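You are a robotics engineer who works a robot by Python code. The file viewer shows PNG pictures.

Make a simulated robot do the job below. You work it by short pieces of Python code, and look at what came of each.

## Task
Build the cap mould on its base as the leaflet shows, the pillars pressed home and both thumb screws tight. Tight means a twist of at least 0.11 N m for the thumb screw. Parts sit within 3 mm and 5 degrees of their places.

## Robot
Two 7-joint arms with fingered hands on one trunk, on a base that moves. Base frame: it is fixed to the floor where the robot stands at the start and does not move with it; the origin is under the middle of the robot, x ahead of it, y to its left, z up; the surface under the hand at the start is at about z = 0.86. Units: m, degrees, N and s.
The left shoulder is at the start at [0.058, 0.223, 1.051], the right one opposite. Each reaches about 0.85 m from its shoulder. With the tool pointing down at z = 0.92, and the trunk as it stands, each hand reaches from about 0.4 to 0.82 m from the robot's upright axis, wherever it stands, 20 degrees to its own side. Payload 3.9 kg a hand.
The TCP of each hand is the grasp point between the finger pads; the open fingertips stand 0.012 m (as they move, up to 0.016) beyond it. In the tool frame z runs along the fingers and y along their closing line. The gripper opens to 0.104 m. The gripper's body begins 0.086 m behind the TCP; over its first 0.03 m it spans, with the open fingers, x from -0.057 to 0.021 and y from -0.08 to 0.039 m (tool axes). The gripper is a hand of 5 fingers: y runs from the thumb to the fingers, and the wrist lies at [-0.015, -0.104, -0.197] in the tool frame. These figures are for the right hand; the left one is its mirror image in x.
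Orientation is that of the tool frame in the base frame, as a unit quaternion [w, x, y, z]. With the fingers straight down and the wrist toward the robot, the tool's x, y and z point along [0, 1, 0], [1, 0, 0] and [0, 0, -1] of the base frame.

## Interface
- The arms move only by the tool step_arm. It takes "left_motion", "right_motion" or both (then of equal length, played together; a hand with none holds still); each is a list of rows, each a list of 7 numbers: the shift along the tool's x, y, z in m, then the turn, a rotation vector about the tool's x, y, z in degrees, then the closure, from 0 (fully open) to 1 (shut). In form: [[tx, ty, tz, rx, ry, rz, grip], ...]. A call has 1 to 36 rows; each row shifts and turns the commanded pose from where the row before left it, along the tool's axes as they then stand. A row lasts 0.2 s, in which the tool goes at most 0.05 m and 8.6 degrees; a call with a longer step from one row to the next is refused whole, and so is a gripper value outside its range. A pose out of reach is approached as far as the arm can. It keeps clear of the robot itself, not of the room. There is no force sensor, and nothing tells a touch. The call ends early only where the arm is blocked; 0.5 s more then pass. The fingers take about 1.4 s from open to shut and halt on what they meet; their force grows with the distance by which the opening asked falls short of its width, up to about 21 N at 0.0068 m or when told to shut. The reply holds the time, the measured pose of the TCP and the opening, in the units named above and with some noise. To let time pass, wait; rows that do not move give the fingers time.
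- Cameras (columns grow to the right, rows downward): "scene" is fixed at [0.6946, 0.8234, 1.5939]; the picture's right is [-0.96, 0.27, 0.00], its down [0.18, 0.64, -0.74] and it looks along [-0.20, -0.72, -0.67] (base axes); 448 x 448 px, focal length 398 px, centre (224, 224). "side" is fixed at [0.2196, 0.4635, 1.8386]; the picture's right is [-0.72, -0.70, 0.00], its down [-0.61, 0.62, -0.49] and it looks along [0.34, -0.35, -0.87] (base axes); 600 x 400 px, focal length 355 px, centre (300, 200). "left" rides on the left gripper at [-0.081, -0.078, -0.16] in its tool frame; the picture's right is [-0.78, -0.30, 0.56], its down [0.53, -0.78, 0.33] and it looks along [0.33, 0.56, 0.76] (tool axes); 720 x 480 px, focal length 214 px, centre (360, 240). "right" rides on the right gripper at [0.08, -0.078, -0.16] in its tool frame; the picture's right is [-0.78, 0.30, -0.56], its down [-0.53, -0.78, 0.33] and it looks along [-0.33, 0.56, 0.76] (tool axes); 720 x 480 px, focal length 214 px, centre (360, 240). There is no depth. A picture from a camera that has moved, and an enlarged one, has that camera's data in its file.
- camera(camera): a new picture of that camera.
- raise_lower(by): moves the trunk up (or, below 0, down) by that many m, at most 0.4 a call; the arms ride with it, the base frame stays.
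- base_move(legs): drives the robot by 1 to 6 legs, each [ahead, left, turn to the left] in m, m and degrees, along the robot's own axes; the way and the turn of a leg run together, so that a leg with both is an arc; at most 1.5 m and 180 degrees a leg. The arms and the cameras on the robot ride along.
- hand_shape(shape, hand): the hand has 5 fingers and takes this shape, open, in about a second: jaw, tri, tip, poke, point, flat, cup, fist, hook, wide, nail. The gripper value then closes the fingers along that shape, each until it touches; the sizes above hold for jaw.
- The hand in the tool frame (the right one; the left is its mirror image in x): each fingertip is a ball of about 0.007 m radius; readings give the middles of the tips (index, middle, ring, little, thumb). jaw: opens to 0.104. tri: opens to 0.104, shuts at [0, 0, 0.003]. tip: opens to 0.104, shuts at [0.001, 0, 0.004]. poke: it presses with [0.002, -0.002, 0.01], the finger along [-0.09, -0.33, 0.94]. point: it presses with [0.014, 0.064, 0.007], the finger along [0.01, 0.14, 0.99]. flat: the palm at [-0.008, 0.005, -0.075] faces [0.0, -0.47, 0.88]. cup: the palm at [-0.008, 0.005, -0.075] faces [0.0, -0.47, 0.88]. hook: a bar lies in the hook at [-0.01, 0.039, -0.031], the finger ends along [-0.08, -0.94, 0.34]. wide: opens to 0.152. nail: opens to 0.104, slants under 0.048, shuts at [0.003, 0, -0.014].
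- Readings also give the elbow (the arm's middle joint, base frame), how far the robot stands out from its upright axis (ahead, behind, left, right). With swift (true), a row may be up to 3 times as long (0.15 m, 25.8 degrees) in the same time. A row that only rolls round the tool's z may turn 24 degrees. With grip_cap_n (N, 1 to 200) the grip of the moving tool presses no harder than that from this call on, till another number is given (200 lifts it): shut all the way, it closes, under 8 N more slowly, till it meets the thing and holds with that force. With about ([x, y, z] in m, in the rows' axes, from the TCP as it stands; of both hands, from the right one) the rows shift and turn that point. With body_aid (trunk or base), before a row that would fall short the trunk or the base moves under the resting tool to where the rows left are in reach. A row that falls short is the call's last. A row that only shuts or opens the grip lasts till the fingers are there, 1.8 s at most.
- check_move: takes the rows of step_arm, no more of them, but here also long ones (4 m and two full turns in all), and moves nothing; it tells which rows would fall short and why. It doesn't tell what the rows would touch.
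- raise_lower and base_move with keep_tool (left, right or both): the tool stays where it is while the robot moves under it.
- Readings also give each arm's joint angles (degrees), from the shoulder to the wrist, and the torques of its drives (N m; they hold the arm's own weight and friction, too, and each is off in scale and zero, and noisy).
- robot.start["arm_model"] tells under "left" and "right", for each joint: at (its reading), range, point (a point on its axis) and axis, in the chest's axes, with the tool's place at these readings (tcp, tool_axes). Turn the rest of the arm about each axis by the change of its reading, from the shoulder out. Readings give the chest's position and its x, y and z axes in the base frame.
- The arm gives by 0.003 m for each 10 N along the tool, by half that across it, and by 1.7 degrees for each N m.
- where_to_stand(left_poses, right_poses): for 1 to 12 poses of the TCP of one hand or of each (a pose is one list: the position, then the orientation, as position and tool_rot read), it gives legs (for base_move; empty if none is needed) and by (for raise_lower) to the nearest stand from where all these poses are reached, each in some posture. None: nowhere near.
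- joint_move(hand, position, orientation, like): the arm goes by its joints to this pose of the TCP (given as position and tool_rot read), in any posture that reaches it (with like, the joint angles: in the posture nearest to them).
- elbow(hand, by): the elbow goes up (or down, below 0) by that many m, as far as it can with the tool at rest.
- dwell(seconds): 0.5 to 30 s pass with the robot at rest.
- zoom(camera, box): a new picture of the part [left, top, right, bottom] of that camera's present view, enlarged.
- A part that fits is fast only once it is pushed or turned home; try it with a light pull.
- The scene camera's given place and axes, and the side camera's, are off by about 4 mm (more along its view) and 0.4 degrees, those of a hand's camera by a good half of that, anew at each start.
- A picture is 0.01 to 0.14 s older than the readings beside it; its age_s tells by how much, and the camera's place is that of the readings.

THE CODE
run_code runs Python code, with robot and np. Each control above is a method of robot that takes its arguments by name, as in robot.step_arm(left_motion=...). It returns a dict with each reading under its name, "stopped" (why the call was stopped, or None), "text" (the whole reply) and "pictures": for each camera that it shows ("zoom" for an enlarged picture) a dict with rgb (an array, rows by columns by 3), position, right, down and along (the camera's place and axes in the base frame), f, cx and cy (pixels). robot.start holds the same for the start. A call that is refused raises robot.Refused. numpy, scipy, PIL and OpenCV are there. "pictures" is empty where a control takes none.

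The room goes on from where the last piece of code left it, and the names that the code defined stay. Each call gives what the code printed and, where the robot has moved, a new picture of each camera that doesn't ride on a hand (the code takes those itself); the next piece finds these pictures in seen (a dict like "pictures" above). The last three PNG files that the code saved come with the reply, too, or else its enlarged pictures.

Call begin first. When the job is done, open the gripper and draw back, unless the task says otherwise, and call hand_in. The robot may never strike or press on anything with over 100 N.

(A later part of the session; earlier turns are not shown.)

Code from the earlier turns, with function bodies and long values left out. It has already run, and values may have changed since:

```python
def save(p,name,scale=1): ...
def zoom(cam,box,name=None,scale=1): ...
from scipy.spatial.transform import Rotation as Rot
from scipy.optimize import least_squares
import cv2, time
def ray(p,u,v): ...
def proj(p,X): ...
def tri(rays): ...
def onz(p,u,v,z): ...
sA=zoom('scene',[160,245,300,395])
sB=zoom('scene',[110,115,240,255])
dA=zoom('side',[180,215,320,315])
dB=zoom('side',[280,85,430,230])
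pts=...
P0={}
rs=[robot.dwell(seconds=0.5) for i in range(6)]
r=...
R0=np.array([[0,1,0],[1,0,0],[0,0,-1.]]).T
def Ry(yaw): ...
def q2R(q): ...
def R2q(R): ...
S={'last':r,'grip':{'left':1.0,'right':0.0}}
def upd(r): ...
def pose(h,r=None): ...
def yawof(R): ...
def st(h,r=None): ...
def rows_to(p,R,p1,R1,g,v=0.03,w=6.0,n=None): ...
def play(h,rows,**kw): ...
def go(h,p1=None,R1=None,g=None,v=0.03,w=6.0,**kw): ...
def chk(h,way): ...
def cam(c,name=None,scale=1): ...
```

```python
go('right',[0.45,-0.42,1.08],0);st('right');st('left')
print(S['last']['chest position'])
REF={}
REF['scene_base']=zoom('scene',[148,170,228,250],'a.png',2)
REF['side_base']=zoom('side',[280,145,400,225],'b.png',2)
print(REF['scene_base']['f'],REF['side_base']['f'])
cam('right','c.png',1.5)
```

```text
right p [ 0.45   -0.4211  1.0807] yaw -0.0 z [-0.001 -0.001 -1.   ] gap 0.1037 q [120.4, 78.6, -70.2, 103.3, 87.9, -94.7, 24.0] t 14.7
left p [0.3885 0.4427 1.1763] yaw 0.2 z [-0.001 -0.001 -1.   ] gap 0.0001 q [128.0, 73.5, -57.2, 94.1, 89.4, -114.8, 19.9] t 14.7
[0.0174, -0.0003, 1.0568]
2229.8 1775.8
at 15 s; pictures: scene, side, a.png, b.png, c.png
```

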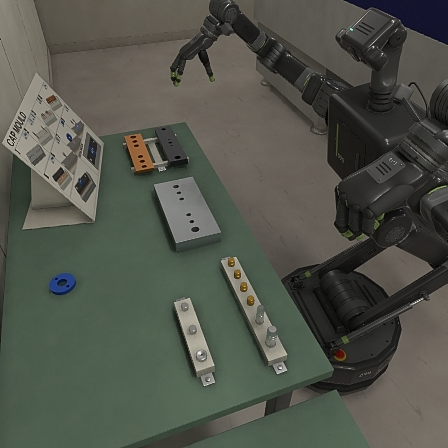

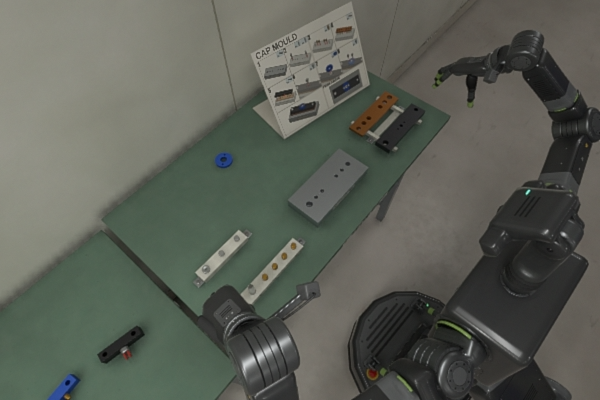

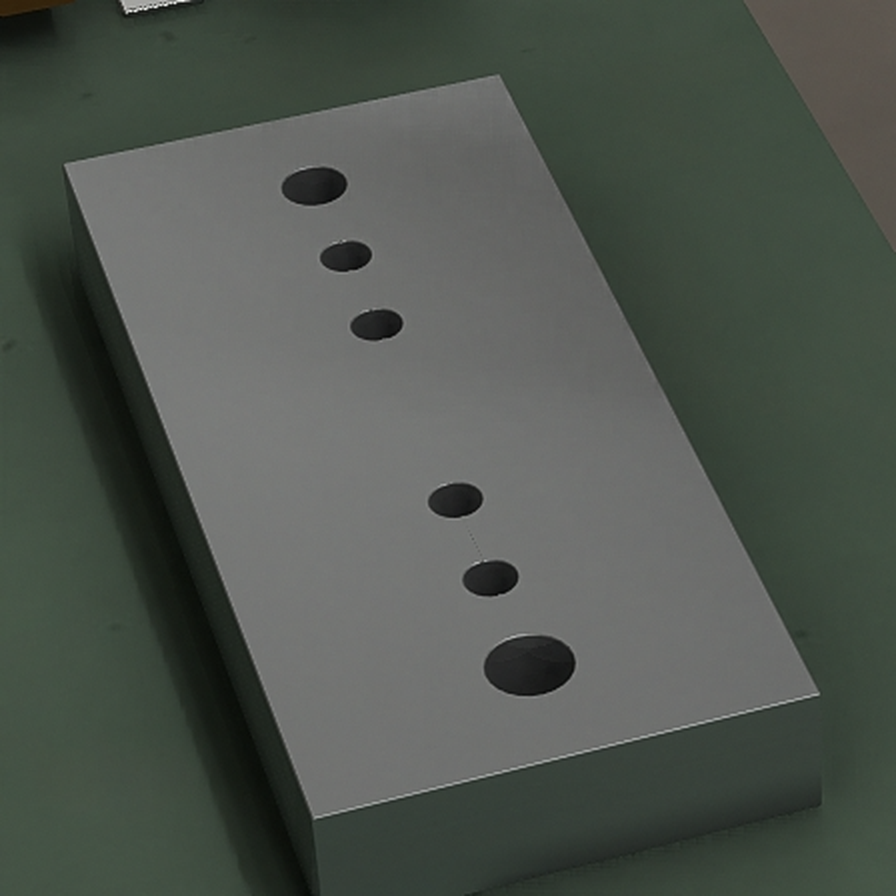

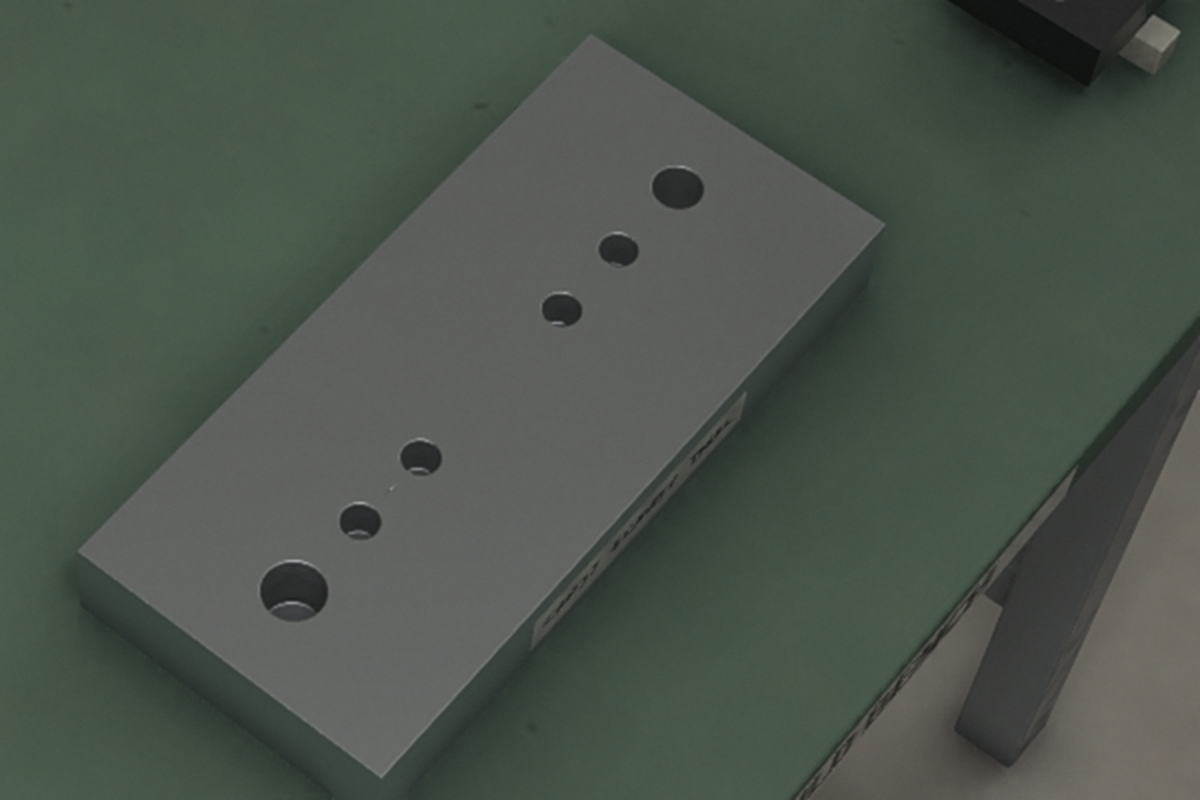

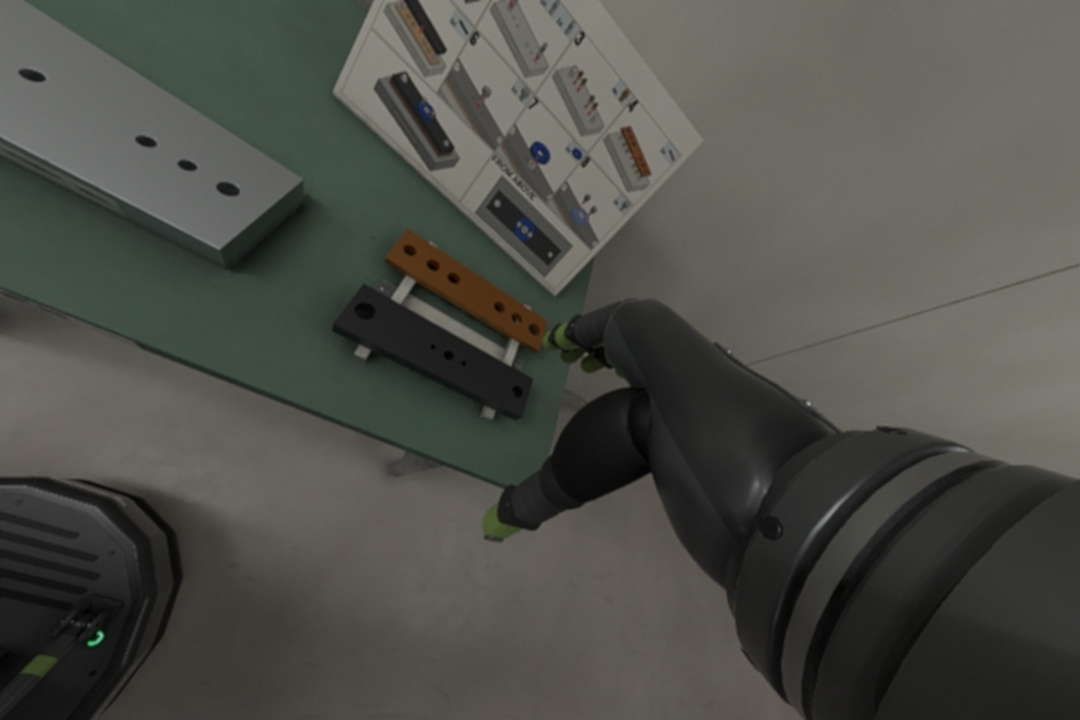

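```python
t=time.time()
go('left',[0.50,0.30,1.08],0,g=0.5)
go('left',[0.52,0.10,1.02],0);st('left')
print(time.time()-t)
p=cam('left','a.png',1.5)
def zoomat(c,X,half,name=None,scale=1,p=None):
    p=p or cam(c)
    u,v=proj(p,X); H,W=p['rgb'].shape[:2]
    hw=half*W/H
    l=min(max(u-hw,0),W-2*hw);t=min(max(v-half,0),H-2*half)
    return zoom(c,[int(round(l)),int(round(t)),int(round(l+2*hw)),int(round(t+2*half))],name,scale)
z=zoomat('left',[0.509,-0.03,0.877],70,'b.png',1.5)
z=zoomat('left',[0.42,-0.05,0.85],100,'c.png',1.5)
print(time.time()-t)
print({k:v for k,v in p.items() if k!='rgb'})
```

```text
left p [0.5183 0.0997 1.0207] yaw -0.4 z [ 0.003  0.003 -1.   ] gap 0.0514 q [111.0, 34.0, -73.1, 107.5, 70.4, -97.7, 68.7] t 19.4
5.587557077407837
12.550357341766357
{'position': array([0.4397, 0.0195, 1.1778]), 'right': array([-0.2986, -0.7736, -0.559 ]), 'down': array([-0.7727,  0.5397, -0.3342]), 'along': array([ 0.5602,  0.3321, -0.759 ]), 'f': 214.4, 'cx': 360.0, 'cy': 240.0, 'age_s': 0.028}
at 19 s; pictures: scene, side, a.png, b.png, c.png
```

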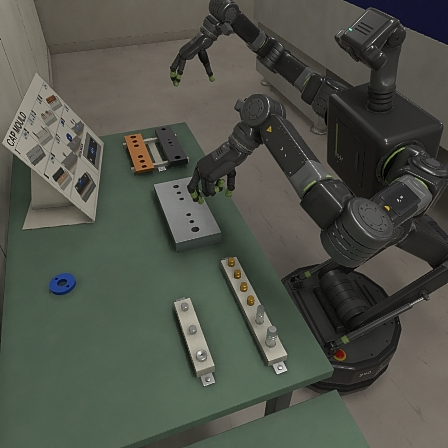

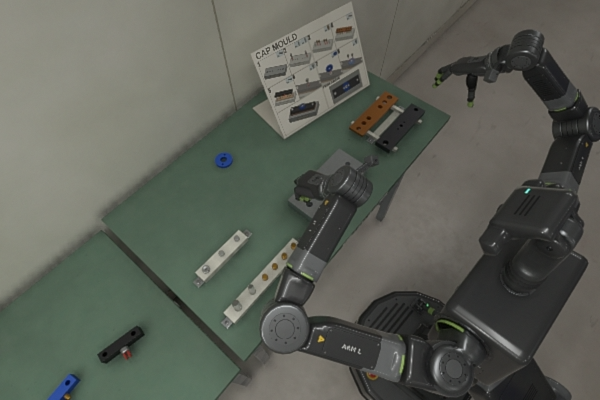

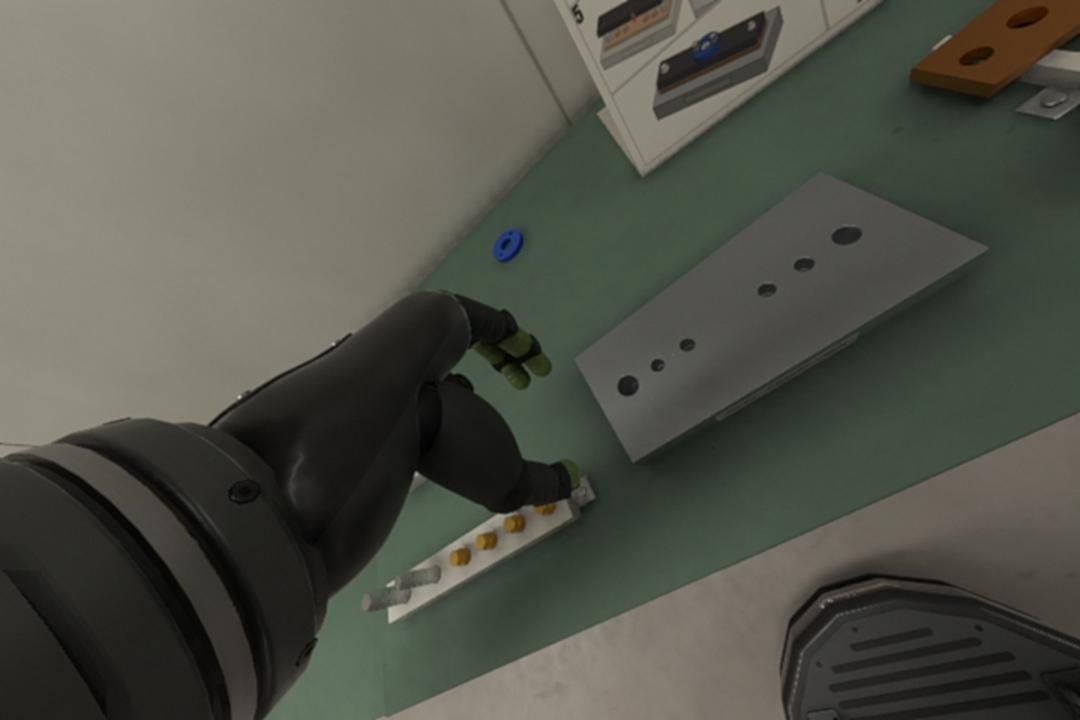

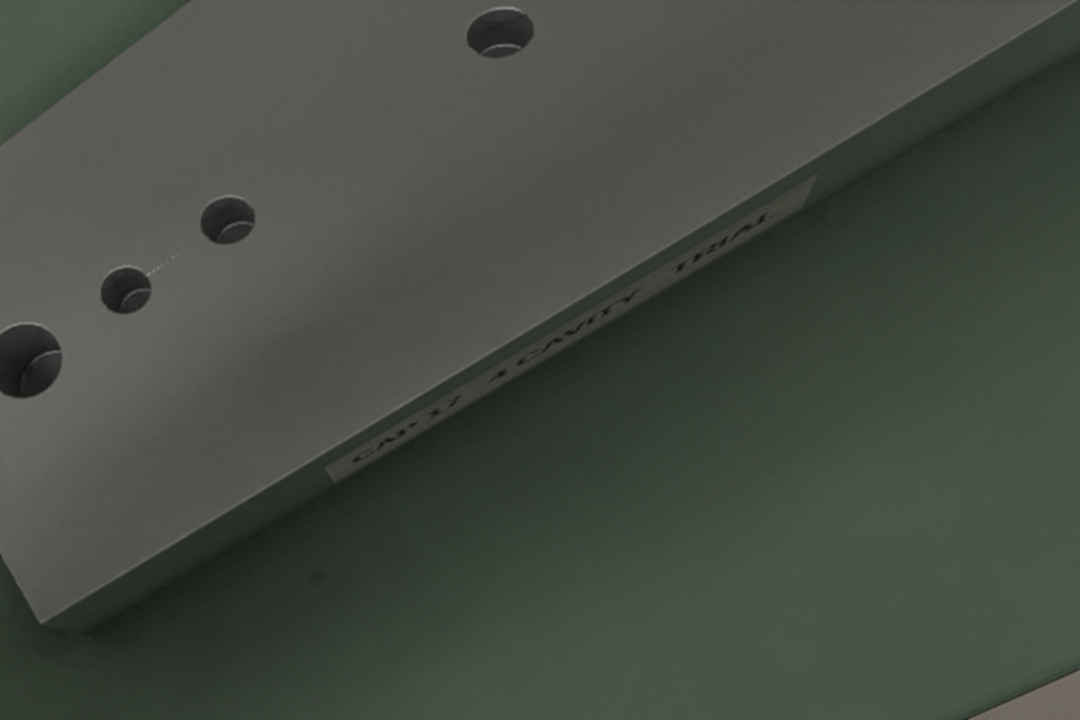

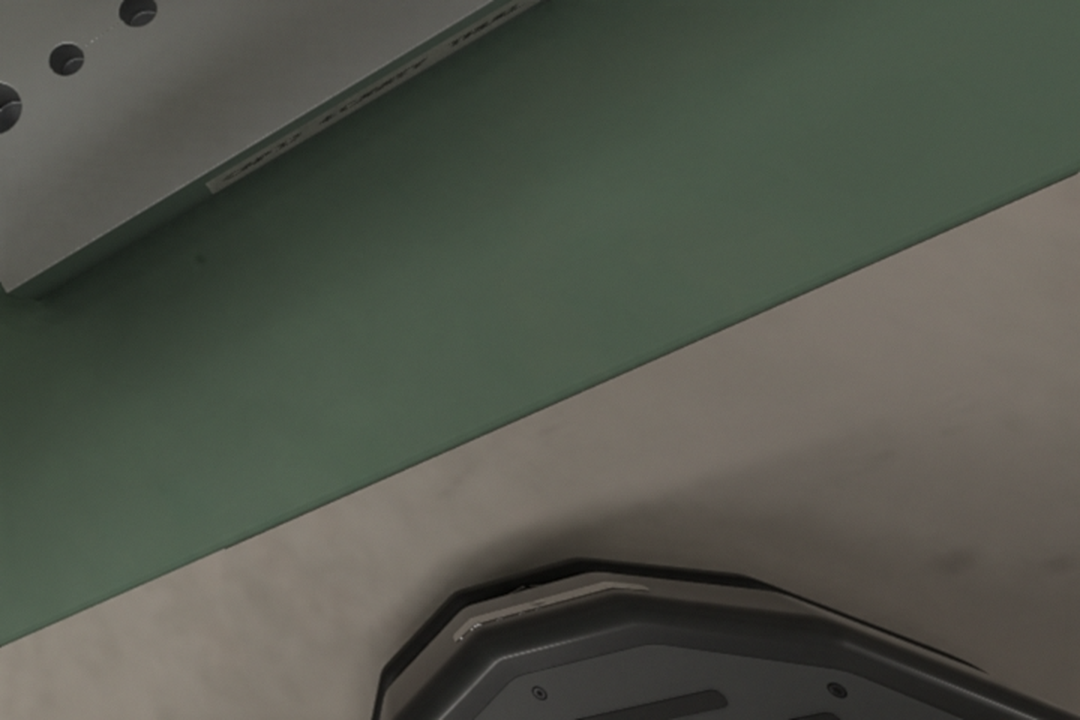

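```python
from scipy.ndimage import map_coordinates, gaussian_filter, gaussian_filter1d
def gray(p):
    if 'g' not in p: p['g']=p['rgb'].astype(float).mean(2)
    return p['g']
PO=0.5  # pixel centre offset
def samp(p,X,img=None):
    uv=proj(p,X.reshape(-1,3))
    img=gray(p) if img is None else img
    return map_coordinates(img,[uv[:,1]-PO,uv[:,0]-PO],order=1,mode='nearest').reshape(X.shape[:-1])
def rect(p,C,hx,hy=None,res=0.0001):
    hy=hy or hx
    a=np.arange(hx,-hx-1e-9,-res);b=np.arange(hy,-hy-1e-9,-res)
    X=np.zeros((len(a),len(b),3));X[...,0]=C[0]+a[:,None];X[...,1]=C[1]+b[None,:];X[...,2]=C[2]
    return np.stack([samp(p,X,p['rgb'][...,k].astype(float)) for k in range(3)],-1).astype(np.uint8)
def fitcirc(p,C,r,s0=0.006,sign=1,img=None,angs=None,fixr=False):
    C=np.array(C,float)
    th=np.radians(np.arange(0,360,5)) if angs is None else np.radians(angs)
    U=np.stack([np.cos(th),np.sin(th),0*th],1)
    if s0>0:
        g=np.arange(-s0,s0+1e-9,0.0004);G=np.stack(np.meshgrid(g,g,[0],indexing='ij'),-1).reshape(-1,3)
        o=samp(p,C+G[:,None]+U[None]*(r+0.0008),img);i=samp(p,C+G[:,None]+U[None]*(r-0.0008),img)
        d=sign*(o-i) if sign else np.abs(o-i)
        sc=np.sqrt(np.clip(d,0,None)).mean(1);C=C+G[sc.argmax()]
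    for s in [0.0015,0.0009]:
        t=np.arange(-s,s+1e-9,0.00005)
        I=samp(p,C+U[:,None]*(r+t)[None,:,None],img)
        D=gaussian_filter1d(I,4,axis=1,order=1,mode='nearest');D=D*sign if sign else np.abs(D)
        k=D.argmax(1);E=C[:2]+U[:,:2]*(r+t[k])[:,None]
        if fixr:
            f=least_squares(lambda x:(np.linalg.norm(E-x[:2],axis=1)-r)*1e3,C[:2],loss='cauchy',f_scale=0.1,x_scale=1e-3);C[:2]=f.x
        else:
            f=least_squares(lambda x:(np.linalg.norm(E-x[:2],axis=1)-x[2])*1e3,[C[0],C[1],r],loss='cauchy',f_scale=0.1,x_scale=1e-3);C[:2]=f.x[:2];r=f.x[2]
    return C,r,float(np.mean(np.abs(f.fun)<0.2))
BC=np.array([0.5698,-0.0257,0.895]);BA=np.radians(4.1)
HS=np.array([0.098,0.066,0.036,-0.036,-0.066,-0.098]);HR=np.array([0.0102,0.0063,0.0063,0.0063,0.0063,0.0082])
def hole(i): return BC+HS[i]*np.array([-np.sin(BA),np.cos(BA),0])
OBS=[]
def nominal(p): return {k:p[k] for k in ['position','right','down','along']}
def obs_pic(c,p,items,verbose=True):
    out=[]
    for name,X,r in items:
        uv=proj(p,X);H,W=p['rgb'].shape[:2]
        if not(15<uv[0]<W-15 and 15<uv[1]<H-15):continue
        C,rr,q=fitcirc(p,X,r)
        if verbose:print(c,name,C,'r %.2f q %.2f'%(rr*1e3,q))
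        if q>0.6:
            d=C-p['position'];OBS.append(dict(c=c,name=name,cam=nominal(p),n=np.array([d@p['right'],d@p['down']])/(d@p['along']),dist=np.linalg.norm(d),r=rr,id=S.get('id',0)))
HI=[('h%d'%i,hole(i),HR[i]) for i in range(6)]
obs_pic('scene',REF['scene_base'],HI);obs_pic('side',REF['side_base'],HI)
def zoompts(c,Xs,margin=14,name=None,scale=1,p=None,minh=40):
    p=p or cam(c);uv=proj(p,np.array(Xs));H,W=p['rgb'].shape[:2]
    lo=uv.min(0)-margin;hi=uv.max(0)+margin;m=(lo+hi)/2
    half=min(max((hi[1]-lo[1])/2,(hi[0]-lo[0])/2*H/W,minh),H/2);hw=half*W/H
    l=min(max(m[0]-hw,0),W-2*hw);t=min(max(m[1]-half,0),H-2*half)
    return zoom(c,[int(round(l)),int(round(t)),int(round(l+2*hw)),int(round(t+2*half))],name,scale)
def calshot(c,items,name=None):
    S['id']=S.get('id',0)+1
    z=zoompts(c,[i[1] for i in items],name=name);obs_pic(c,z,items)
calshot('left',HI,'a.png')
```

```text
scene h0 [0.5623 0.0728 0.895 ] r 10.47 q 0.76
scene h1 [0.5646 0.0406 0.895 ] r 6.54 q 0.78
scene h2 [0.5668 0.0107 0.895 ] r 6.43 q 0.71
scene h3 [ 0.572  -0.0617  0.895 ] r 6.54 q 0.64
scene h4 [ 0.5741 -0.0917  0.895 ] r 6.60 q 0.68
scene h5 [ 0.5764 -0.1237  0.895 ] r 8.50 q 0.68
side h0 [0.5629 0.0714 0.895 ] r 10.31 q 0.94
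side h1 [0.5652 0.0395 0.895 ] r 6.34 q 0.92
side h2 [0.5673 0.0097 0.895 ] r 6.36 q 0.88
side h3 [ 0.5724 -0.062   0.895 ] r 6.30 q 0.81
side h4 [ 0.5746 -0.092   0.895 ] r 6.29 q 0.78
side h5 [ 0.5769 -0.1237  0.895 ] r 8.29 q 0.86
left h0 [0.5653 0.0689 0.895 ] r 10.48 q 1.00
left h1 [0.5676 0.0365 0.895 ] r 6.45 q 0.99
left h2 [0.5698 0.006  0.895 ] r 6.45 q 0.96
left h3 [ 0.5751 -0.067   0.895 ] r 6.47 q 0.94
left h4 [ 0.5773 -0.0974  0.895 ] r 6.47 q 0.93
left h5 [ 0.5797 -0.1299  0.895 ] r 8.49 q 1.00
at 19 s; pictures: a.png
```

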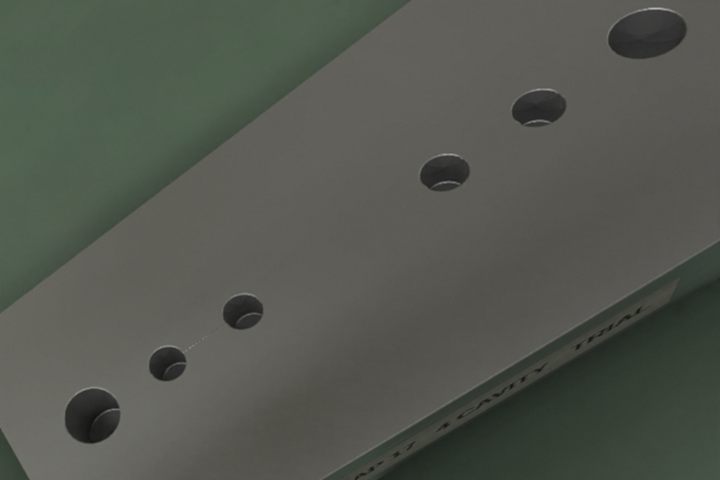

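```python
def Rt(yaw,tx=0,ty=0): return Rot.from_euler('xy',[tx,ty],degrees=True).as_matrix()@Ry(yaw)
for P,R in [([0.56,0.06,0.96],Rt(0)),([0.58,0.05,0.97],Rt(-35)),([0.58,0.0,1.0],Rt(-70)),([0.50,0.02,1.0],Rt(-40,0,-20)),([0.56,0.12,1.0],Rt(25,-15,0)),([0.62,0.10,1.06],Rt(-20,0,0)),([0.57,-0.06,0.96],Rt(-10,0,0)),([0.5,0.14,0.97],Rt(-50,-20,0))]:
    go('left',P,R);upd(robot.dwell(seconds=0.5));st('left');calshot('left',HI)
save(cam('left'),'a.png')
```

```text
left p [0.5601 0.0615 0.9594] yaw 0.2 z [ 0.001  0.004 -1.   ] gap 0.0516 q [104.8, 27.1, -77.8, 100.3, 61.8, -91.7, 69.7] t 21.1
left h0 [0.5644 0.0704 0.895 ] r 10.52 q 1.00
left h1 [0.5667 0.0378 0.895 ] r 6.48 q 1.00
left h2 [0.5688 0.0072 0.895 ] r 6.45 q 1.00
left h3 [ 0.574  -0.0661  0.895 ] r 6.48 q 0.97
left h4 [ 0.5761 -0.0967  0.895 ] r 6.49 q 0.96
left h5 [ 0.5784 -0.1292  0.895 ] r 8.52 q 0.82
left p [0.5806 0.051  0.9703] yaw -34.8 z [-0.004 -0.009 -1.   ] gap 0.0516 q [102.0, 29.6, -72.4, 91.2, 76.3, -75.2, 27.1] t 23.3
left h0 [0.5628 0.0698 0.895 ] r 10.51 q 0.99
left h1 [0.5651 0.0372 0.895 ] r 6.47 q 1.00
left h2 [0.5672 0.0067 0.895 ] r 6.46 q 0.93
left h3 [ 0.5725 -0.0665  0.895 ] r 6.47 q 0.97
left h4 [ 0.5747 -0.097   0.895 ] r 6.46 q 0.82
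left h5 [ 0.5771 -0.1296  0.895 ] r 8.44 q 0.97
left p [ 0.5787 -0.0009  0.9998] yaw -70.3 z [-0.001  0.006 -1.   ] gap 0.0516 q [103.0, 18.7, -66.7, 72.1, 95.5, -78.9, -15.9] t 25.5
left h0 [0.5614 0.0705 0.895 ] r 10.56 q 0.99
left h1 [0.5637 0.0379 0.895 ] r 6.49 q 0.94
left h2 [0.5658 0.0074 0.895 ] r 6.48 q 0.96
left h3 [ 0.571  -0.0657  0.895 ] r 6.43 q 0.96
left h4 [ 0.5731 -0.0961  0.895 ] r 6.41 q 0.88
left h5 [ 0.5754 -0.1287  0.895 ] r 8.40 q 0.81
left p [0.5003 0.0176 1.0009] yaw -41.7 z [ 0.35  -0.004 -0.937] gap 0.0516 q [104.4, 33.7, -72.6, 120.4, 57.3, -76.5, 44.0] t 27.8
left h0 [0.5651 0.0692 0.895 ] r 10.61 q 0.60
left h1 [0.567  0.0366 0.895 ] r 6.32 q 1.00
left h2 [0.5691 0.006  0.895 ] r 6.32 q 0.94
left h3 [ 0.5743 -0.0673  0.895 ] r 6.38 q 0.75
left h4 [ 0.5764 -0.0978  0.895 ] r 6.38 q 0.74
left h5 [ 0.5786 -0.1303  0.895 ] r 8.36 q 0.78
left p [0.5595 0.1216 0.9983] yaw 23.9 z [-0.006 -0.255 -0.967] gap 0.0516 q [103.8, 34.6, -68.1, 100.7, 66.5, -100.2, 88.3] t 31.1
left h0 [0.5648 0.0695 0.895 ] r 10.48 q 1.00
left h1 [0.567 0.037 0.895] r 6.45 q 1.00
left h2 [0.5691 0.0065 0.895 ] r 6.47 q 0.97
left h3 [ 0.5742 -0.0667  0.895 ] r 6.51 q 0.94
left h4 [ 0.5763 -0.0972  0.895 ] r 6.51 q 0.94
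left h5 [ 0.5786 -0.1298  0.895 ] r 8.61 q 0.74
left p [0.6199 0.0989 1.0611] yaw -19.5 z [-0.002 -0.001 -1.   ] gap 0.0516 q [109.2, 26.2, -65.6, 77.5, 73.0, -87.9, 29.5] t 33.8
left h0 [0.5636 0.0682 0.895 ] r 10.57 q 0.96
left h1 [0.566  0.0357 0.895 ] r 6.51 q 0.99
left h2 [0.5682 0.0052 0.895 ] r 6.51 q 0.96
left h3 [ 0.5734 -0.068   0.895 ] r 6.50 q 0.93
left h4 [ 0.5756 -0.0985  0.895 ] r 6.51 q 0.92
left h5 [ 0.5779 -0.1311  0.895 ] r 8.51 q 0.96
left p [ 0.5708 -0.0589  0.9595] yaw -10.3 z [ 0.001 -0.004 -1.   ] gap 0.0516 q [103.5, 9.4, -75.6, 85.7, 59.1, -88.6, 62.6] t 36.1
left h0 [0.5637 0.0738 0.895 ] r 10.57 q 0.94
left h1 [0.5661 0.0411 0.895 ] r 6.55 q 0.62
left h2 [0.5639 0.0144 0.895 ] r 6.44 q 0.39
left h3 [ 0.5735 -0.0631  0.895 ] r 6.46 q 1.00
left h4 [ 0.5756 -0.0938  0.895 ] r 6.46 q 0.99
left h5 [ 0.5779 -0.1265  0.895 ] r 8.50 q 1.00
left p [0.4994 0.14   0.9706] yaw -48.3 z [ 0.005 -0.338 -0.941] gap 0.0516 q [83.1, 57.1, -54.5, 109.6, 99.1, -60.6, 3.3] t 38.7
left h0 [0.5663 0.0674 0.895 ] r 10.51 q 0.99
left h1 [0.5687 0.0346 0.895 ] r 6.44 q 0.90
left h2 [0.5709 0.0038 0.895 ] r 6.46 q 0.82
left h3 [ 0.5761 -0.0697  0.895 ] r 6.35 q 0.86
left h4 [ 0.5784 -0.0999  0.895 ] r 6.09 q 0.75
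left h5 [ 0.5783 -0.1289  0.895 ] r 7.91 q 0.33
at 39 s; pictures: scene, side, a.png
```

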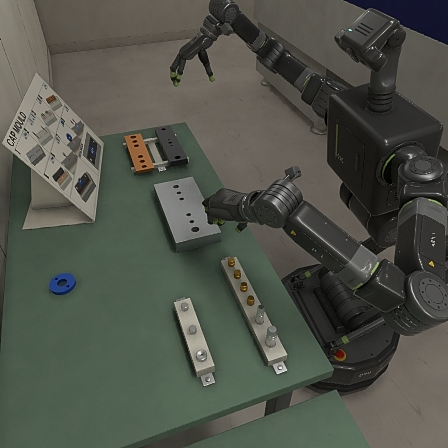

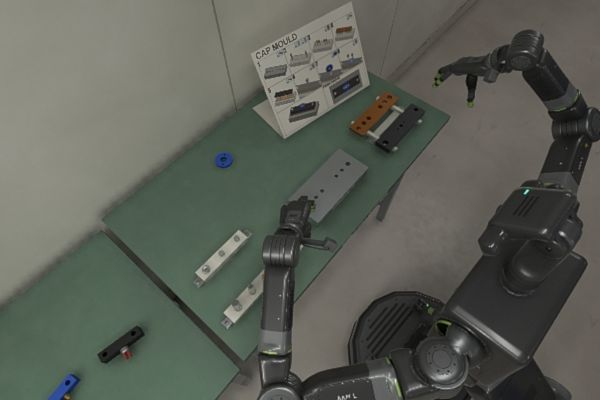

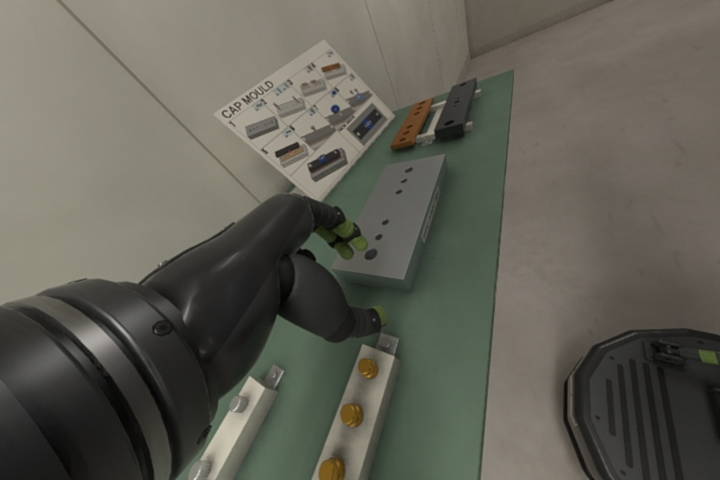

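```python
CAL={c:np.zeros(6) for c in ['left','right','scene','side']}
def camR(p): return np.stack([p['right'],p['down'],p['along']],1)
def corr(p,x):
    R=camR(p);u,_,vt=np.linalg.svd(R);R=u@vt
    R2=R@Rot.from_rotvec(x[:3]).as_matrix();q=dict(p)
    q['position']=p['position']+R@x[3:6];q['right'],q['down'],q['along']=R2.T
    return q
def BAfit(cams,OBS,verbose=True,fixed={}):
    names=sorted(set(o['name'] for o in OBS if o['c'] in cams and not(o['name'][0]=='h' and o['name'][1:].isdigit())))
    O=[o for o in OBS if o['c'] in cams]
    def unpack(x):
        cal={c:x[6*i:6*i+6] for i,c in enumerate(cams)};k=6*len(cams)
        bc=x[k:k+3];ba=x[k+3];sc=x[k+4]
        P={'h%d'%i:bc+sc*HS[i]*np.array([-np.sin(ba),np.cos(ba),0]) for i in range(6)}
        for j,n in enumerate(names):P[n]=x[k+5+3*j:k+8+3*j]
        return cal,P,(bc,ba,sc)
    def res(x,pr=True):
        cal,P,_=unpack(x);r=[]
        for o in O:
            q=corr(o['cam'],cal[o['c']]);d=camR(q).T@(P[o['name']]-q['position'])
            dd=np.append(o['n'],1);dd/=np.linalg.norm(dd)
            r+=list((d-dd*(d@dd))*1e3/0.2)
        if pr:
            for c in cams:
                s=(0.25,2.5) if c in('left','right') else (0.4,5)
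                r+=list(np.degrees(cal[c][:3])/s[0])+list(cal[c][3:]*1e3/s[1])
        return np.array(r)
    x0=np.concatenate([CAL[c] for c in cams]+[BC,[BA,1]]+[PT[n] for n in names])
    f=least_squares(res,x0,loss='soft_l1',x_scale=1e-3)
    cal,P,b=unpack(f.x);r=res(f.x,False).reshape(-1,3)*0.2
    cov=np.linalg.inv(f.jac.T@f.jac);sd=np.sqrt(np.diag(cov))
    if verbose:
        for i,c in enumerate(cams):print(c,np.degrees(cal[c][:3]).round(3),(cal[c][3:]*1e3).round(2),'sd',np.degrees(sd[6*i:6*i+3]).round(3),(sd[6*i+3:6*i+6]*1e3).round(2))
        print('base',b[0],np.degrees(b[1]),b[2],'sd',sd[6*len(cams):6*len(cams)+5]*1e3)
        for key in sorted(set((o['c'],o['id']) for o in O)):
            m=np.array([(o['c'],o['id'])==key for o in O]);print(key,m.sum(),'mean',r[m].mean(0).round(2),'rms %.2f'%np.sqrt((r[m]**2).sum(1).mean()))
    return cal,P,b
PT={}
cal,P,b=BAfit(['left'],OBS)
```

```text
left [-0.193  0.273  0.402] [-0.43  1.41  4.93] sd [0.079 0.061 0.057] [0.39 0.46 0.54]
base [ 0.5692 -0.0268  0.896 ] 3.7077425827132418 0.9956952563469562 sd [0.1236 0.1436 0.3873 1.2467 1.3522]
('left', 1) 6 mean [-0.14  0.02  0.06] rms 0.20
('left', 2) 6 mean [ 0.14 -0.08 -0.09] rms 0.21
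('left', 3) 6 mean [-0.14 -0.42  0.  ] rms 0.48
('left', 4) 6 mean [-0.34 -0.04  0.08] rms 0.41
('left', 5) 5 mean [-0.29  0.92  0.02] rms 1.02
('left', 6) 6 mean [-0.22 -0.21  0.26] rms 0.47
('left', 7) 6 mean [ 0.41  0.64 -0.29] rms 0.87
('left', 8) 5 mean [ 0.66  0.11 -0.03] rms 0.72
('left', 9) 5 mean [ 0.26 -0.21 -0.1 ] rms 0.55
at 39 s; pictures: none, as the robot has not moved
```

```python
CAL['left']=cal['left'];BC=b[0];BA=b[1]
HI=[('h%d'%i,hole(i),HR[i]) for i in range(6)]
go('left',[0.50,0.25,1.03],0)
go('left',[0.50,0.46,1.02],0);st('left')
robot.hand_shape(shape='tri',hand='right')
go('right',[0.50,-0.25,1.05],0,g=0.5)
for P,R in [([0.54,-0.16,1.02],Rt(0)),([0.57,-0.12,0.96],Rt(0)),([0.58,-0.11,0.97],Rt(35)),([0.58,-0.06,1.0],Rt(70)),([0.50,-0.08,1.0],Rt(40,0,-20)),([0.56,-0.17,1.0],Rt(-25,15,0)),([0.57,0.0,0.96],Rt(10,0,0)),([0.5,-0.19,0.97],Rt(50,20,0))]:
    go('right',P,R);upd(robot.dwell(seconds=0.5));st('right');calshot('right',HI)
cal,P,b=BAfit(['left','right','scene','side'],OBS)
save(cam('left'),'a.png',1.5)
```

```text
left p [0.4995 0.4602 1.0194] yaw -0.2 z [ 0.     0.003 -1.   ] gap 0.0516 q [99.9, 77.7, -58.7, 95.8, 82.1, -86.1, 16.1] t 43.9
right p [ 0.5384 -0.1597  1.0192] yaw 0.0 z [ 0.003  0.    -1.   ] gap 0.0513 q [113.7, 43.0, -79.2, 106.1, 73.0, -89.8, 61.5] t 49.0
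right h0 [0.5628 0.0685 0.896 ] r 10.33 q 1.00
right h1 [0.5653 0.0368 0.896 ] r 6.37 q 0.99
right h2 [0.5676 0.007  0.896 ] r 6.35 q 0.93
right h3 [ 0.5732 -0.0644  0.896 ] r 6.31 q 0.97
right h4 [ 0.5756 -0.0941  0.896 ] r 6.30 q 0.92
right h5 [ 0.578  -0.1259  0.896 ] r 8.27 q 0.99
right p [ 0.5699 -0.1191  0.9588] yaw 0.0 z [ 0.003  0.    -1.   ] gap 0.0513 q [109.5, 36.4, -82.6, 102.1, 66.5, -85.6, 65.3] t 50.7
right h0 [0.5628 0.0691 0.896 ] r 10.29 q 0.88
right h1 [0.5653 0.0375 0.896 ] r 6.36 q 1.00
right h2 [0.5675 0.0079 0.896 ] r 6.34 q 0.96
right h3 [ 0.573  -0.0632  0.896 ] r 6.27 q 0.99
right h4 [ 0.5753 -0.0929  0.896 ] r 6.26 q 0.94
right h5 [ 0.5778 -0.1245  0.896 ] r 8.21 q 1.00
right p [ 0.5815 -0.1117  0.9727] yaw 35.0 z [-0.003 -0.005 -1.   ] gap 0.0514 q [105.4, 38.7, -76.7, 93.4, 82.5, -72.0, 21.1] t 52.9
right h0 [0.5627 0.0713 0.896 ] r 10.25 q 0.96
right h1 [0.5651 0.0395 0.896 ] r 6.27 q 0.99
right h2 [0.5674 0.0097 0.896 ] r 6.27 q 0.94
right h3 [ 0.5728 -0.0618  0.896 ] r 6.28 q 0.94
right h4 [ 0.575  -0.0915  0.896 ] r 6.27 q 0.93
right h5 [ 0.5774 -0.1232  0.896 ] r 8.24 q 1.00
right p [ 0.58   -0.0588  0.9974] yaw 70.1 z [-0.004  0.001 -1.   ] gap 0.0514 q [104.1, 28.0, -69.8, 75.9, 101.7, -77.7, -20.5] t 55.0
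right h0 [0.564 0.073 0.896] r 10.18 q 0.97
right h1 [0.5663 0.0411 0.896 ] r 6.21 q 0.99
right h2 [0.5685 0.0113 0.896 ] r 6.23 q 1.00
right h3 [ 0.5738 -0.0602  0.896 ] r 6.26 q 0.99
right h4 [ 0.576 -0.09   0.896] r 6.26 q 0.92
right h5 [ 0.5784 -0.1217  0.896 ] r 8.23 q 0.99
right p [ 0.4986 -0.0814  1.0016] yaw 41.7 z [ 0.349  0.002 -0.937] gap 0.0514 q [106.6, 46.3, -74.4, 124.4, 63.0, -70.0, 38.7] t 57.6
right h0 [0.5635 0.071  0.896 ] r 10.14 q 0.88
right h1 [0.5658 0.0391 0.896 ] r 6.17 q 0.97
right h2 [0.568  0.0092 0.896 ] r 6.13 q 0.96
right h3 [ 0.5733 -0.0626  0.896 ] r 6.15 q 0.86
right h4 [ 0.5755 -0.0924  0.896 ] r 6.15 q 0.86
right h5 [ 0.5696 -0.124   0.896 ] r 8.02 q 0.44
right p [ 0.5609 -0.1688  0.9994] yaw -24.2 z [-0.005  0.255 -0.967] gap 0.0514 q [107.3, 42.8, -73.3, 101.9, 70.7, -94.7, 84.6] t 61.1
right h0 [0.5633 0.0684 0.896 ] r 10.34 q 0.99
right h1 [0.5657 0.0368 0.896 ] r 6.37 q 1.00
right h2 [0.568  0.0071 0.896 ] r 6.37 q 0.96
right h3 [ 0.5735 -0.0643  0.896 ] r 6.34 q 0.94
right h4 [ 0.5758 -0.094   0.896 ] r 6.31 q 0.90
right h5 [ 0.5783 -0.1257  0.896 ] r 8.26 q 1.00
right p [ 0.5695 -0.0014  0.9613] yaw 9.7 z [ 0.002  0.006 -1.   ] gap 0.0514 q [107.2, 19.9, -80.2, 93.2, 64.7, -84.7, 63.2] t 63.4
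right h0 [0.5626 0.0701 0.896 ] r 10.28 q 0.97
right h1 [0.565  0.0385 0.896 ] r 6.33 q 1.00
right h2 [0.5673 0.0089 0.896 ] r 6.30 q 0.97
right h3 [ 0.5777 -0.0567  0.896 ] r 6.39 q 0.38
right h4 [ 0.573  -0.0982  0.896 ] r 6.38 q 0.31
right h5 [ 0.5773 -0.1237  0.896 ] r 8.24 q 1.00
right p [ 0.5005 -0.1888  0.9698] yaw 48.6 z [-0.004  0.338 -0.941] gap 0.0514 q [86.4, 64.3, -59.6, 106.1, 109.5, -59.2, -7.9] t 66.0
right h0 [0.5629 0.0716 0.896 ] r 10.18 q 0.72
right h1 [0.5652 0.0397 0.896 ] r 6.15 q 0.75
right h2 [0.5674 0.0097 0.896 ] r 6.15 q 0.90
right h3 [ 0.5726 -0.0621  0.896 ] r 6.21 q 1.00
right h4 [ 0.5747 -0.092   0.896 ] r 6.20 q 0.96
right h5 [ 0.577  -0.1239  0.896 ] r 8.20 q 0.88
left [-0.329  0.285  0.301] [-0.62  1.03  4.81] sd [0.079 0.061 0.05 ] [0.32 0.45 0.41]
right [-0.166 -0.214  0.298] [ 0.78  0.39 -2.12] sd [0.062 0.07  0.062] [0.46 0.41 0.36]
scene [-0.096  0.102  0.161] [-2.79 -3.11  4.69] sd [0.223 0.224 0.244] [3.98 3.95 5.18]
side [0.033 0.059 0.154] [-0.55  0.05 -1.26] sd [0.21  0.21  0.123] [3.93 3.93 2.77]
base [ 0.5693 -0.0267  0.8958] 3.9426205186627348 0.9990240614441488 sd [0.1014 0.117  0.2498 0.8733 1.0053]
('left', 1) 6 mean [-0.13  0.1   0.03] rms 0.26
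('left', 2) 6 mean [ 0.11 -0.01 -0.1 ] rms 0.24
('left', 3) 6 mean [-0.13 -0.36 -0.03] rms 0.51
('left', 4) 6 mean [-0.37 -0.11  0.07] rms 0.53
('left', 5) 5 mean [-0.22  0.77 -0.01] rms 0.90
('left', 6) 6 mean [-0.46 -0.19  0.41] rms 0.71
('left', 7) 6 mean [ 0.24  0.76 -0.2 ] rms 0.85
('left', 8) 5 mean [ 0.66 -0.19  0.02] rms 0.73
('left', 9) 5 mean [ 0.43 -0.29 -0.15] rms 0.80
('right', 10) 6 mean [-0.56 -0.16 -0.29] rms 0.74
('right', 11) 6 mean [-0.03 -0.09 -0.01] rms 0.19
('right', 12) 6 mean [0.44 0.42 0.26] rms 0.75
('right', 13) 6 mean [-0.96  0.73 -0.32] rms 1.27
('right', 14) 5 mean [-0.   -0.56  0.06] rms 0.65
('right', 15) 6 mean [ 0.1   0.69 -0.  ] rms 0.78
('right', 16) 4 mean [ 0.31 -1.07  0.26] rms 1.16
('right', 17) 6 mean [ 0.18 -0.33  0.05] rms 0.55
('scene', 0) 6 mean [-0. -0.  0.] rms 0.06
('side', 0) 6 mean [-0.  0. -0.] rms 0.03
at 66 s; pictures: scene, side, a.png
```

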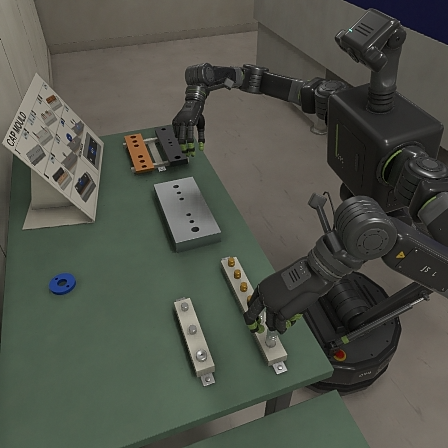

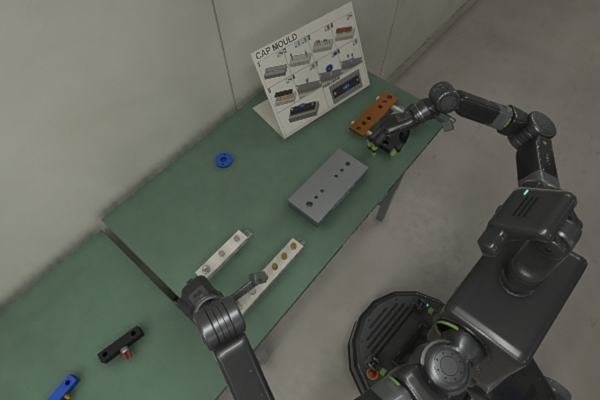

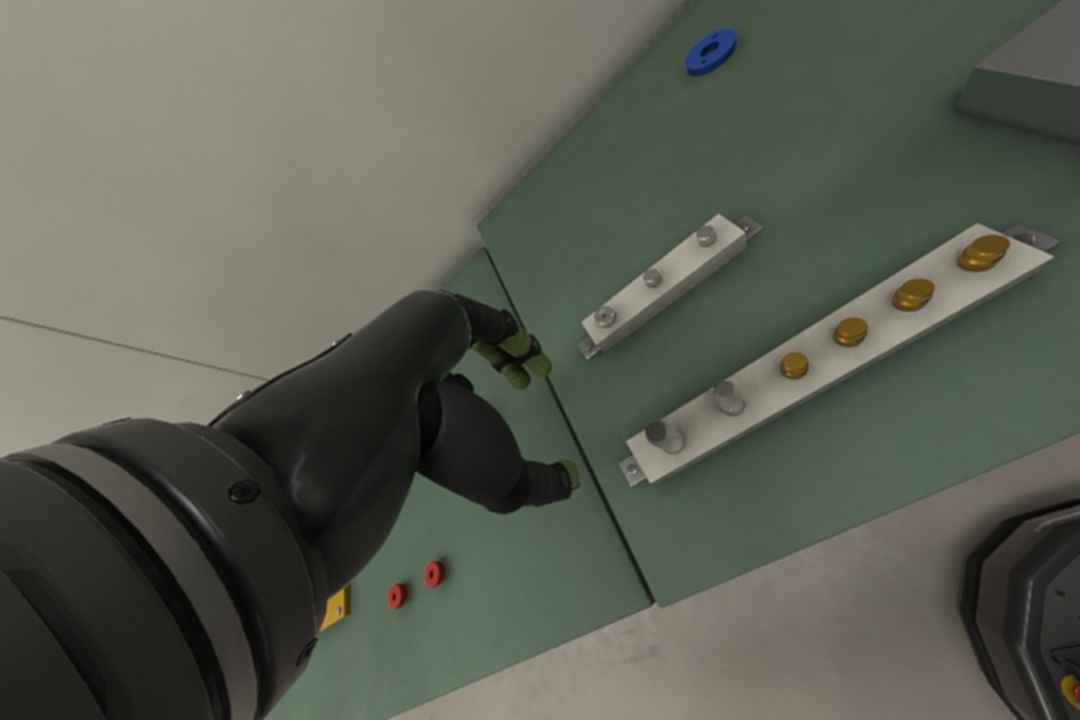

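```python
CAL.update(cal);BC=b[0].copy();BA=b[1]
HR=np.array([0.0103,0.0063,0.0063,0.0063,0.0063,0.0083])
def CC(c,p): return corr(p,CAL[c])
def zc(c,Xs,margin=14,name=None,scale=1,minh=None):
    # corrected zoom around points, w/o extra picture
    p=CC(c,cam(c)) if c in('left','right') else CC(c,robot.start['pictures'][c])
    if minh is None: minh=p['rgb'].shape[0]/12
    return CC(c,zoompts(c,Xs,margin,name,scale,p,minh))
go('right',[0.47,-0.30,1.05],0)
pL=zc('left',[[0.488,0.42,0.93],[0.4915,0.37,0.88],[0.495,0.32,0.895]],name='a.png',scale=1.5)
go('left',[0.47,0.60,1.04],0)
pS=zc('scene',[[0.488,0.42,0.93],[0.488,0.42,0.87],[0.4915,0.37,0.93],[0.495,0.32,0.895]],margin=8,name='b.png',scale=2)
pL2=zc('left',[[0.488,0.42,0.93],[0.4915,0.37,0.88],[0.495,0.32,0.895],[0.488,0.42,0.87]],name='c.png',scale=1.5)
```

```text
at 70 s; pictures: scene, side, a.png, b.png, c.png
```

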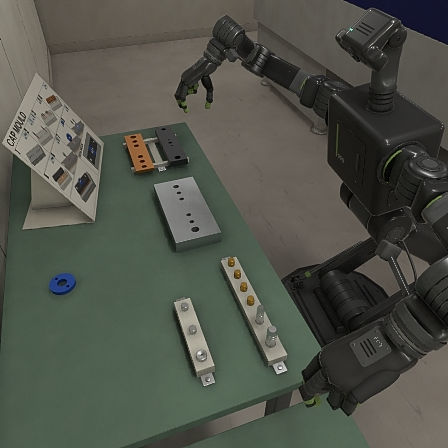

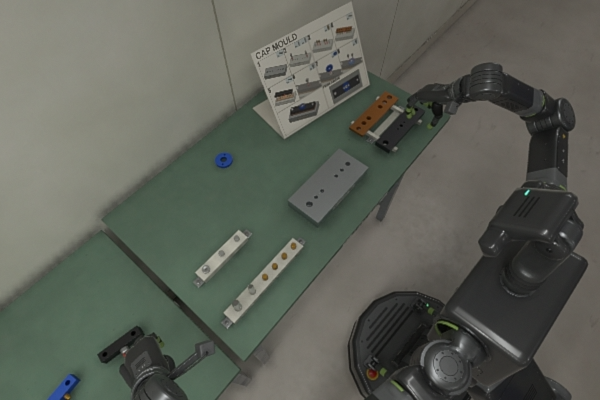

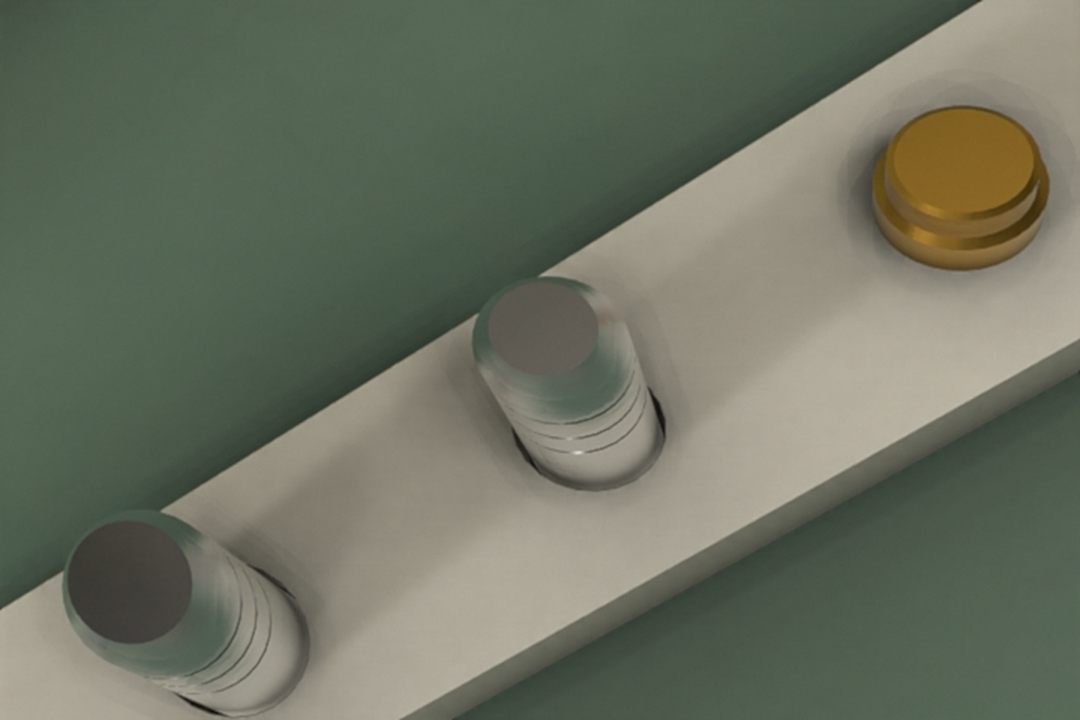

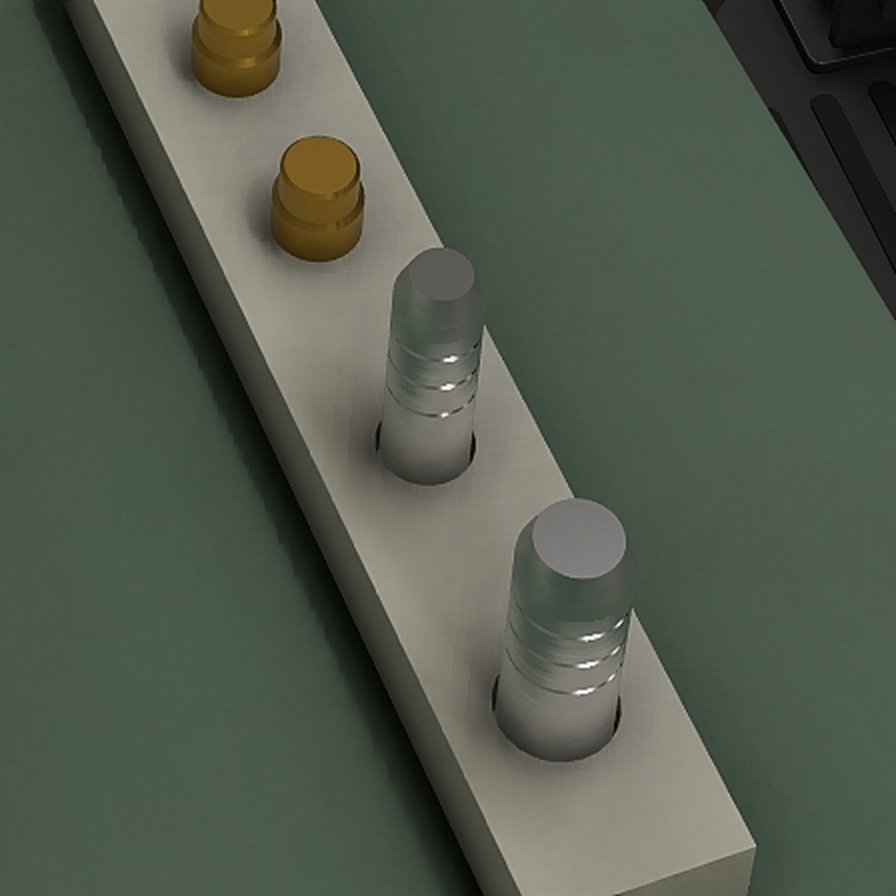

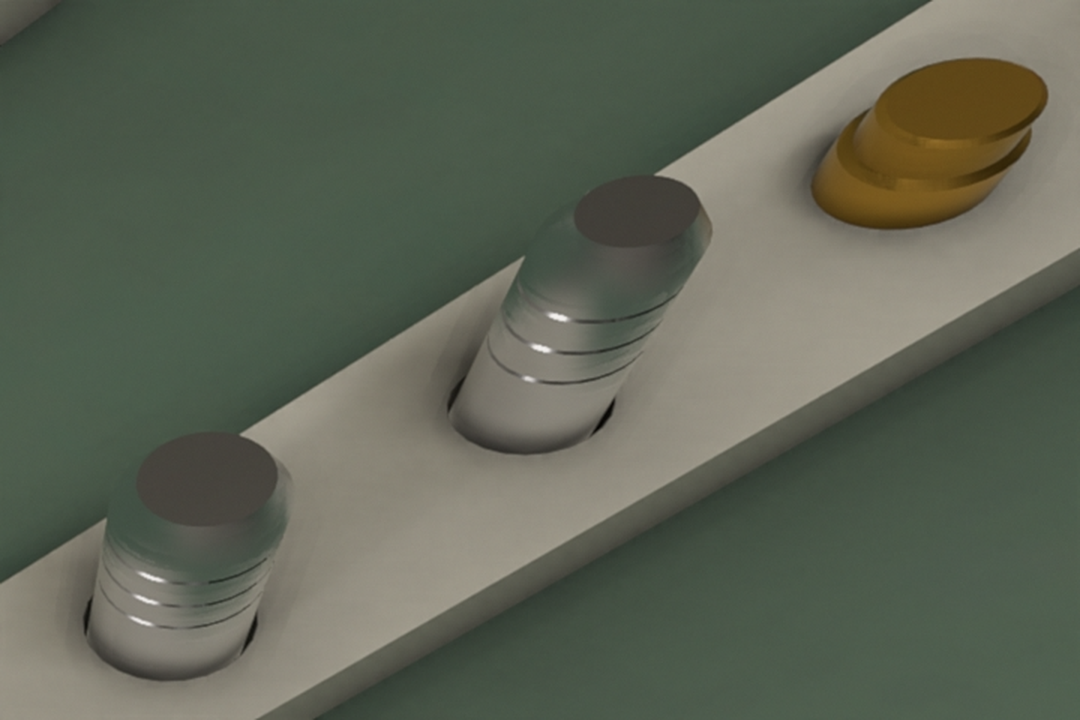

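```python
def T(*a):
    X,e=tri([ray(p,u/s,v/s) for p,u,v,s in a]);return X,np.round(np.array(e)*1e3,2)
print('big top',T((pL,131,582,1.5),(pS,579.5,538,2),(pL2,207,479,1.5)))
print('small top',T((pL,543,327,1.5),(pS,442,274,2),(pL2,637,211,1.5)))
print('core top',T((pL,963,159,1.5),(pS,320,165,2),(pL2,963,99,1.5)))
print('big hole',T((pS,557,709,2),(pL2,171,623,1.5)))
print('small hole',T((pL,589,425,1.5),(pS,426,445,2),(pL2,531,406,1.5)))
for n,X,r in [('big',[0.4885,0.419,0.929],0.007),('small',[0.4915,0.369,0.929],0.0055),('core',[0.495,0.319,0.896],0.0068)]:
    for p in [pL,pS,pL2]:
        print(n,fitcirc(p,X,r,s0=0.003,sign=0))
```

```text
big top (array([0.4867, 0.4226, 0.9268]), array([0.93, 0.7 , 1.25]))
small top (array([0.4906, 0.3674, 0.9266]), array([1.04, 0.56, 1.34]))
core top (array([0.4939, 0.3168, 0.8943]), array([1.08, 0.59, 1.34]))
big hole (array([0.486 , 0.4206, 0.8723]), array([0.16, 0.16]))
small hole (array([0.4901, 0.3672, 0.876 ]), array([1.15, 0.71, 1.49]))
big (array([0.4869, 0.4232, 0.929 ]), np.float64(0.007449417487507614), 0.9444444444444444)
big (array([0.4881, 0.4236, 0.929 ]), np.float64(0.007506912674242865), 0.9444444444444444)
big (array([0.4848, 0.4232, 0.929 ]), np.float64(0.007446689421768124), 0.9722222222222222)
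small (array([0.4906, 0.3684, 0.929 ]), np.float64(0.005498025285018236), 0.8055555555555556)
small (array([0.4919, 0.3687, 0.929 ]), np.float64(0.005487403517047687), 0.9027777777777778)
small (array([0.4885, 0.3685, 0.929 ]), np.float64(0.00544169931308754), 0.9027777777777778)
core (array([0.4943, 0.3179, 0.896 ]), np.float64(0.006772655193663648), 0.6805555555555556)
core (array([0.4948, 0.3176, 0.896 ]), np.float64(0.006650385306103672), 0.6527777777777778)
core (array([0.4921, 0.3175, 0.896 ]), np.float64(0.006571520175213759), 0.6388888888888888)
at 70 s; pictures: none, as the robot has not moved
```

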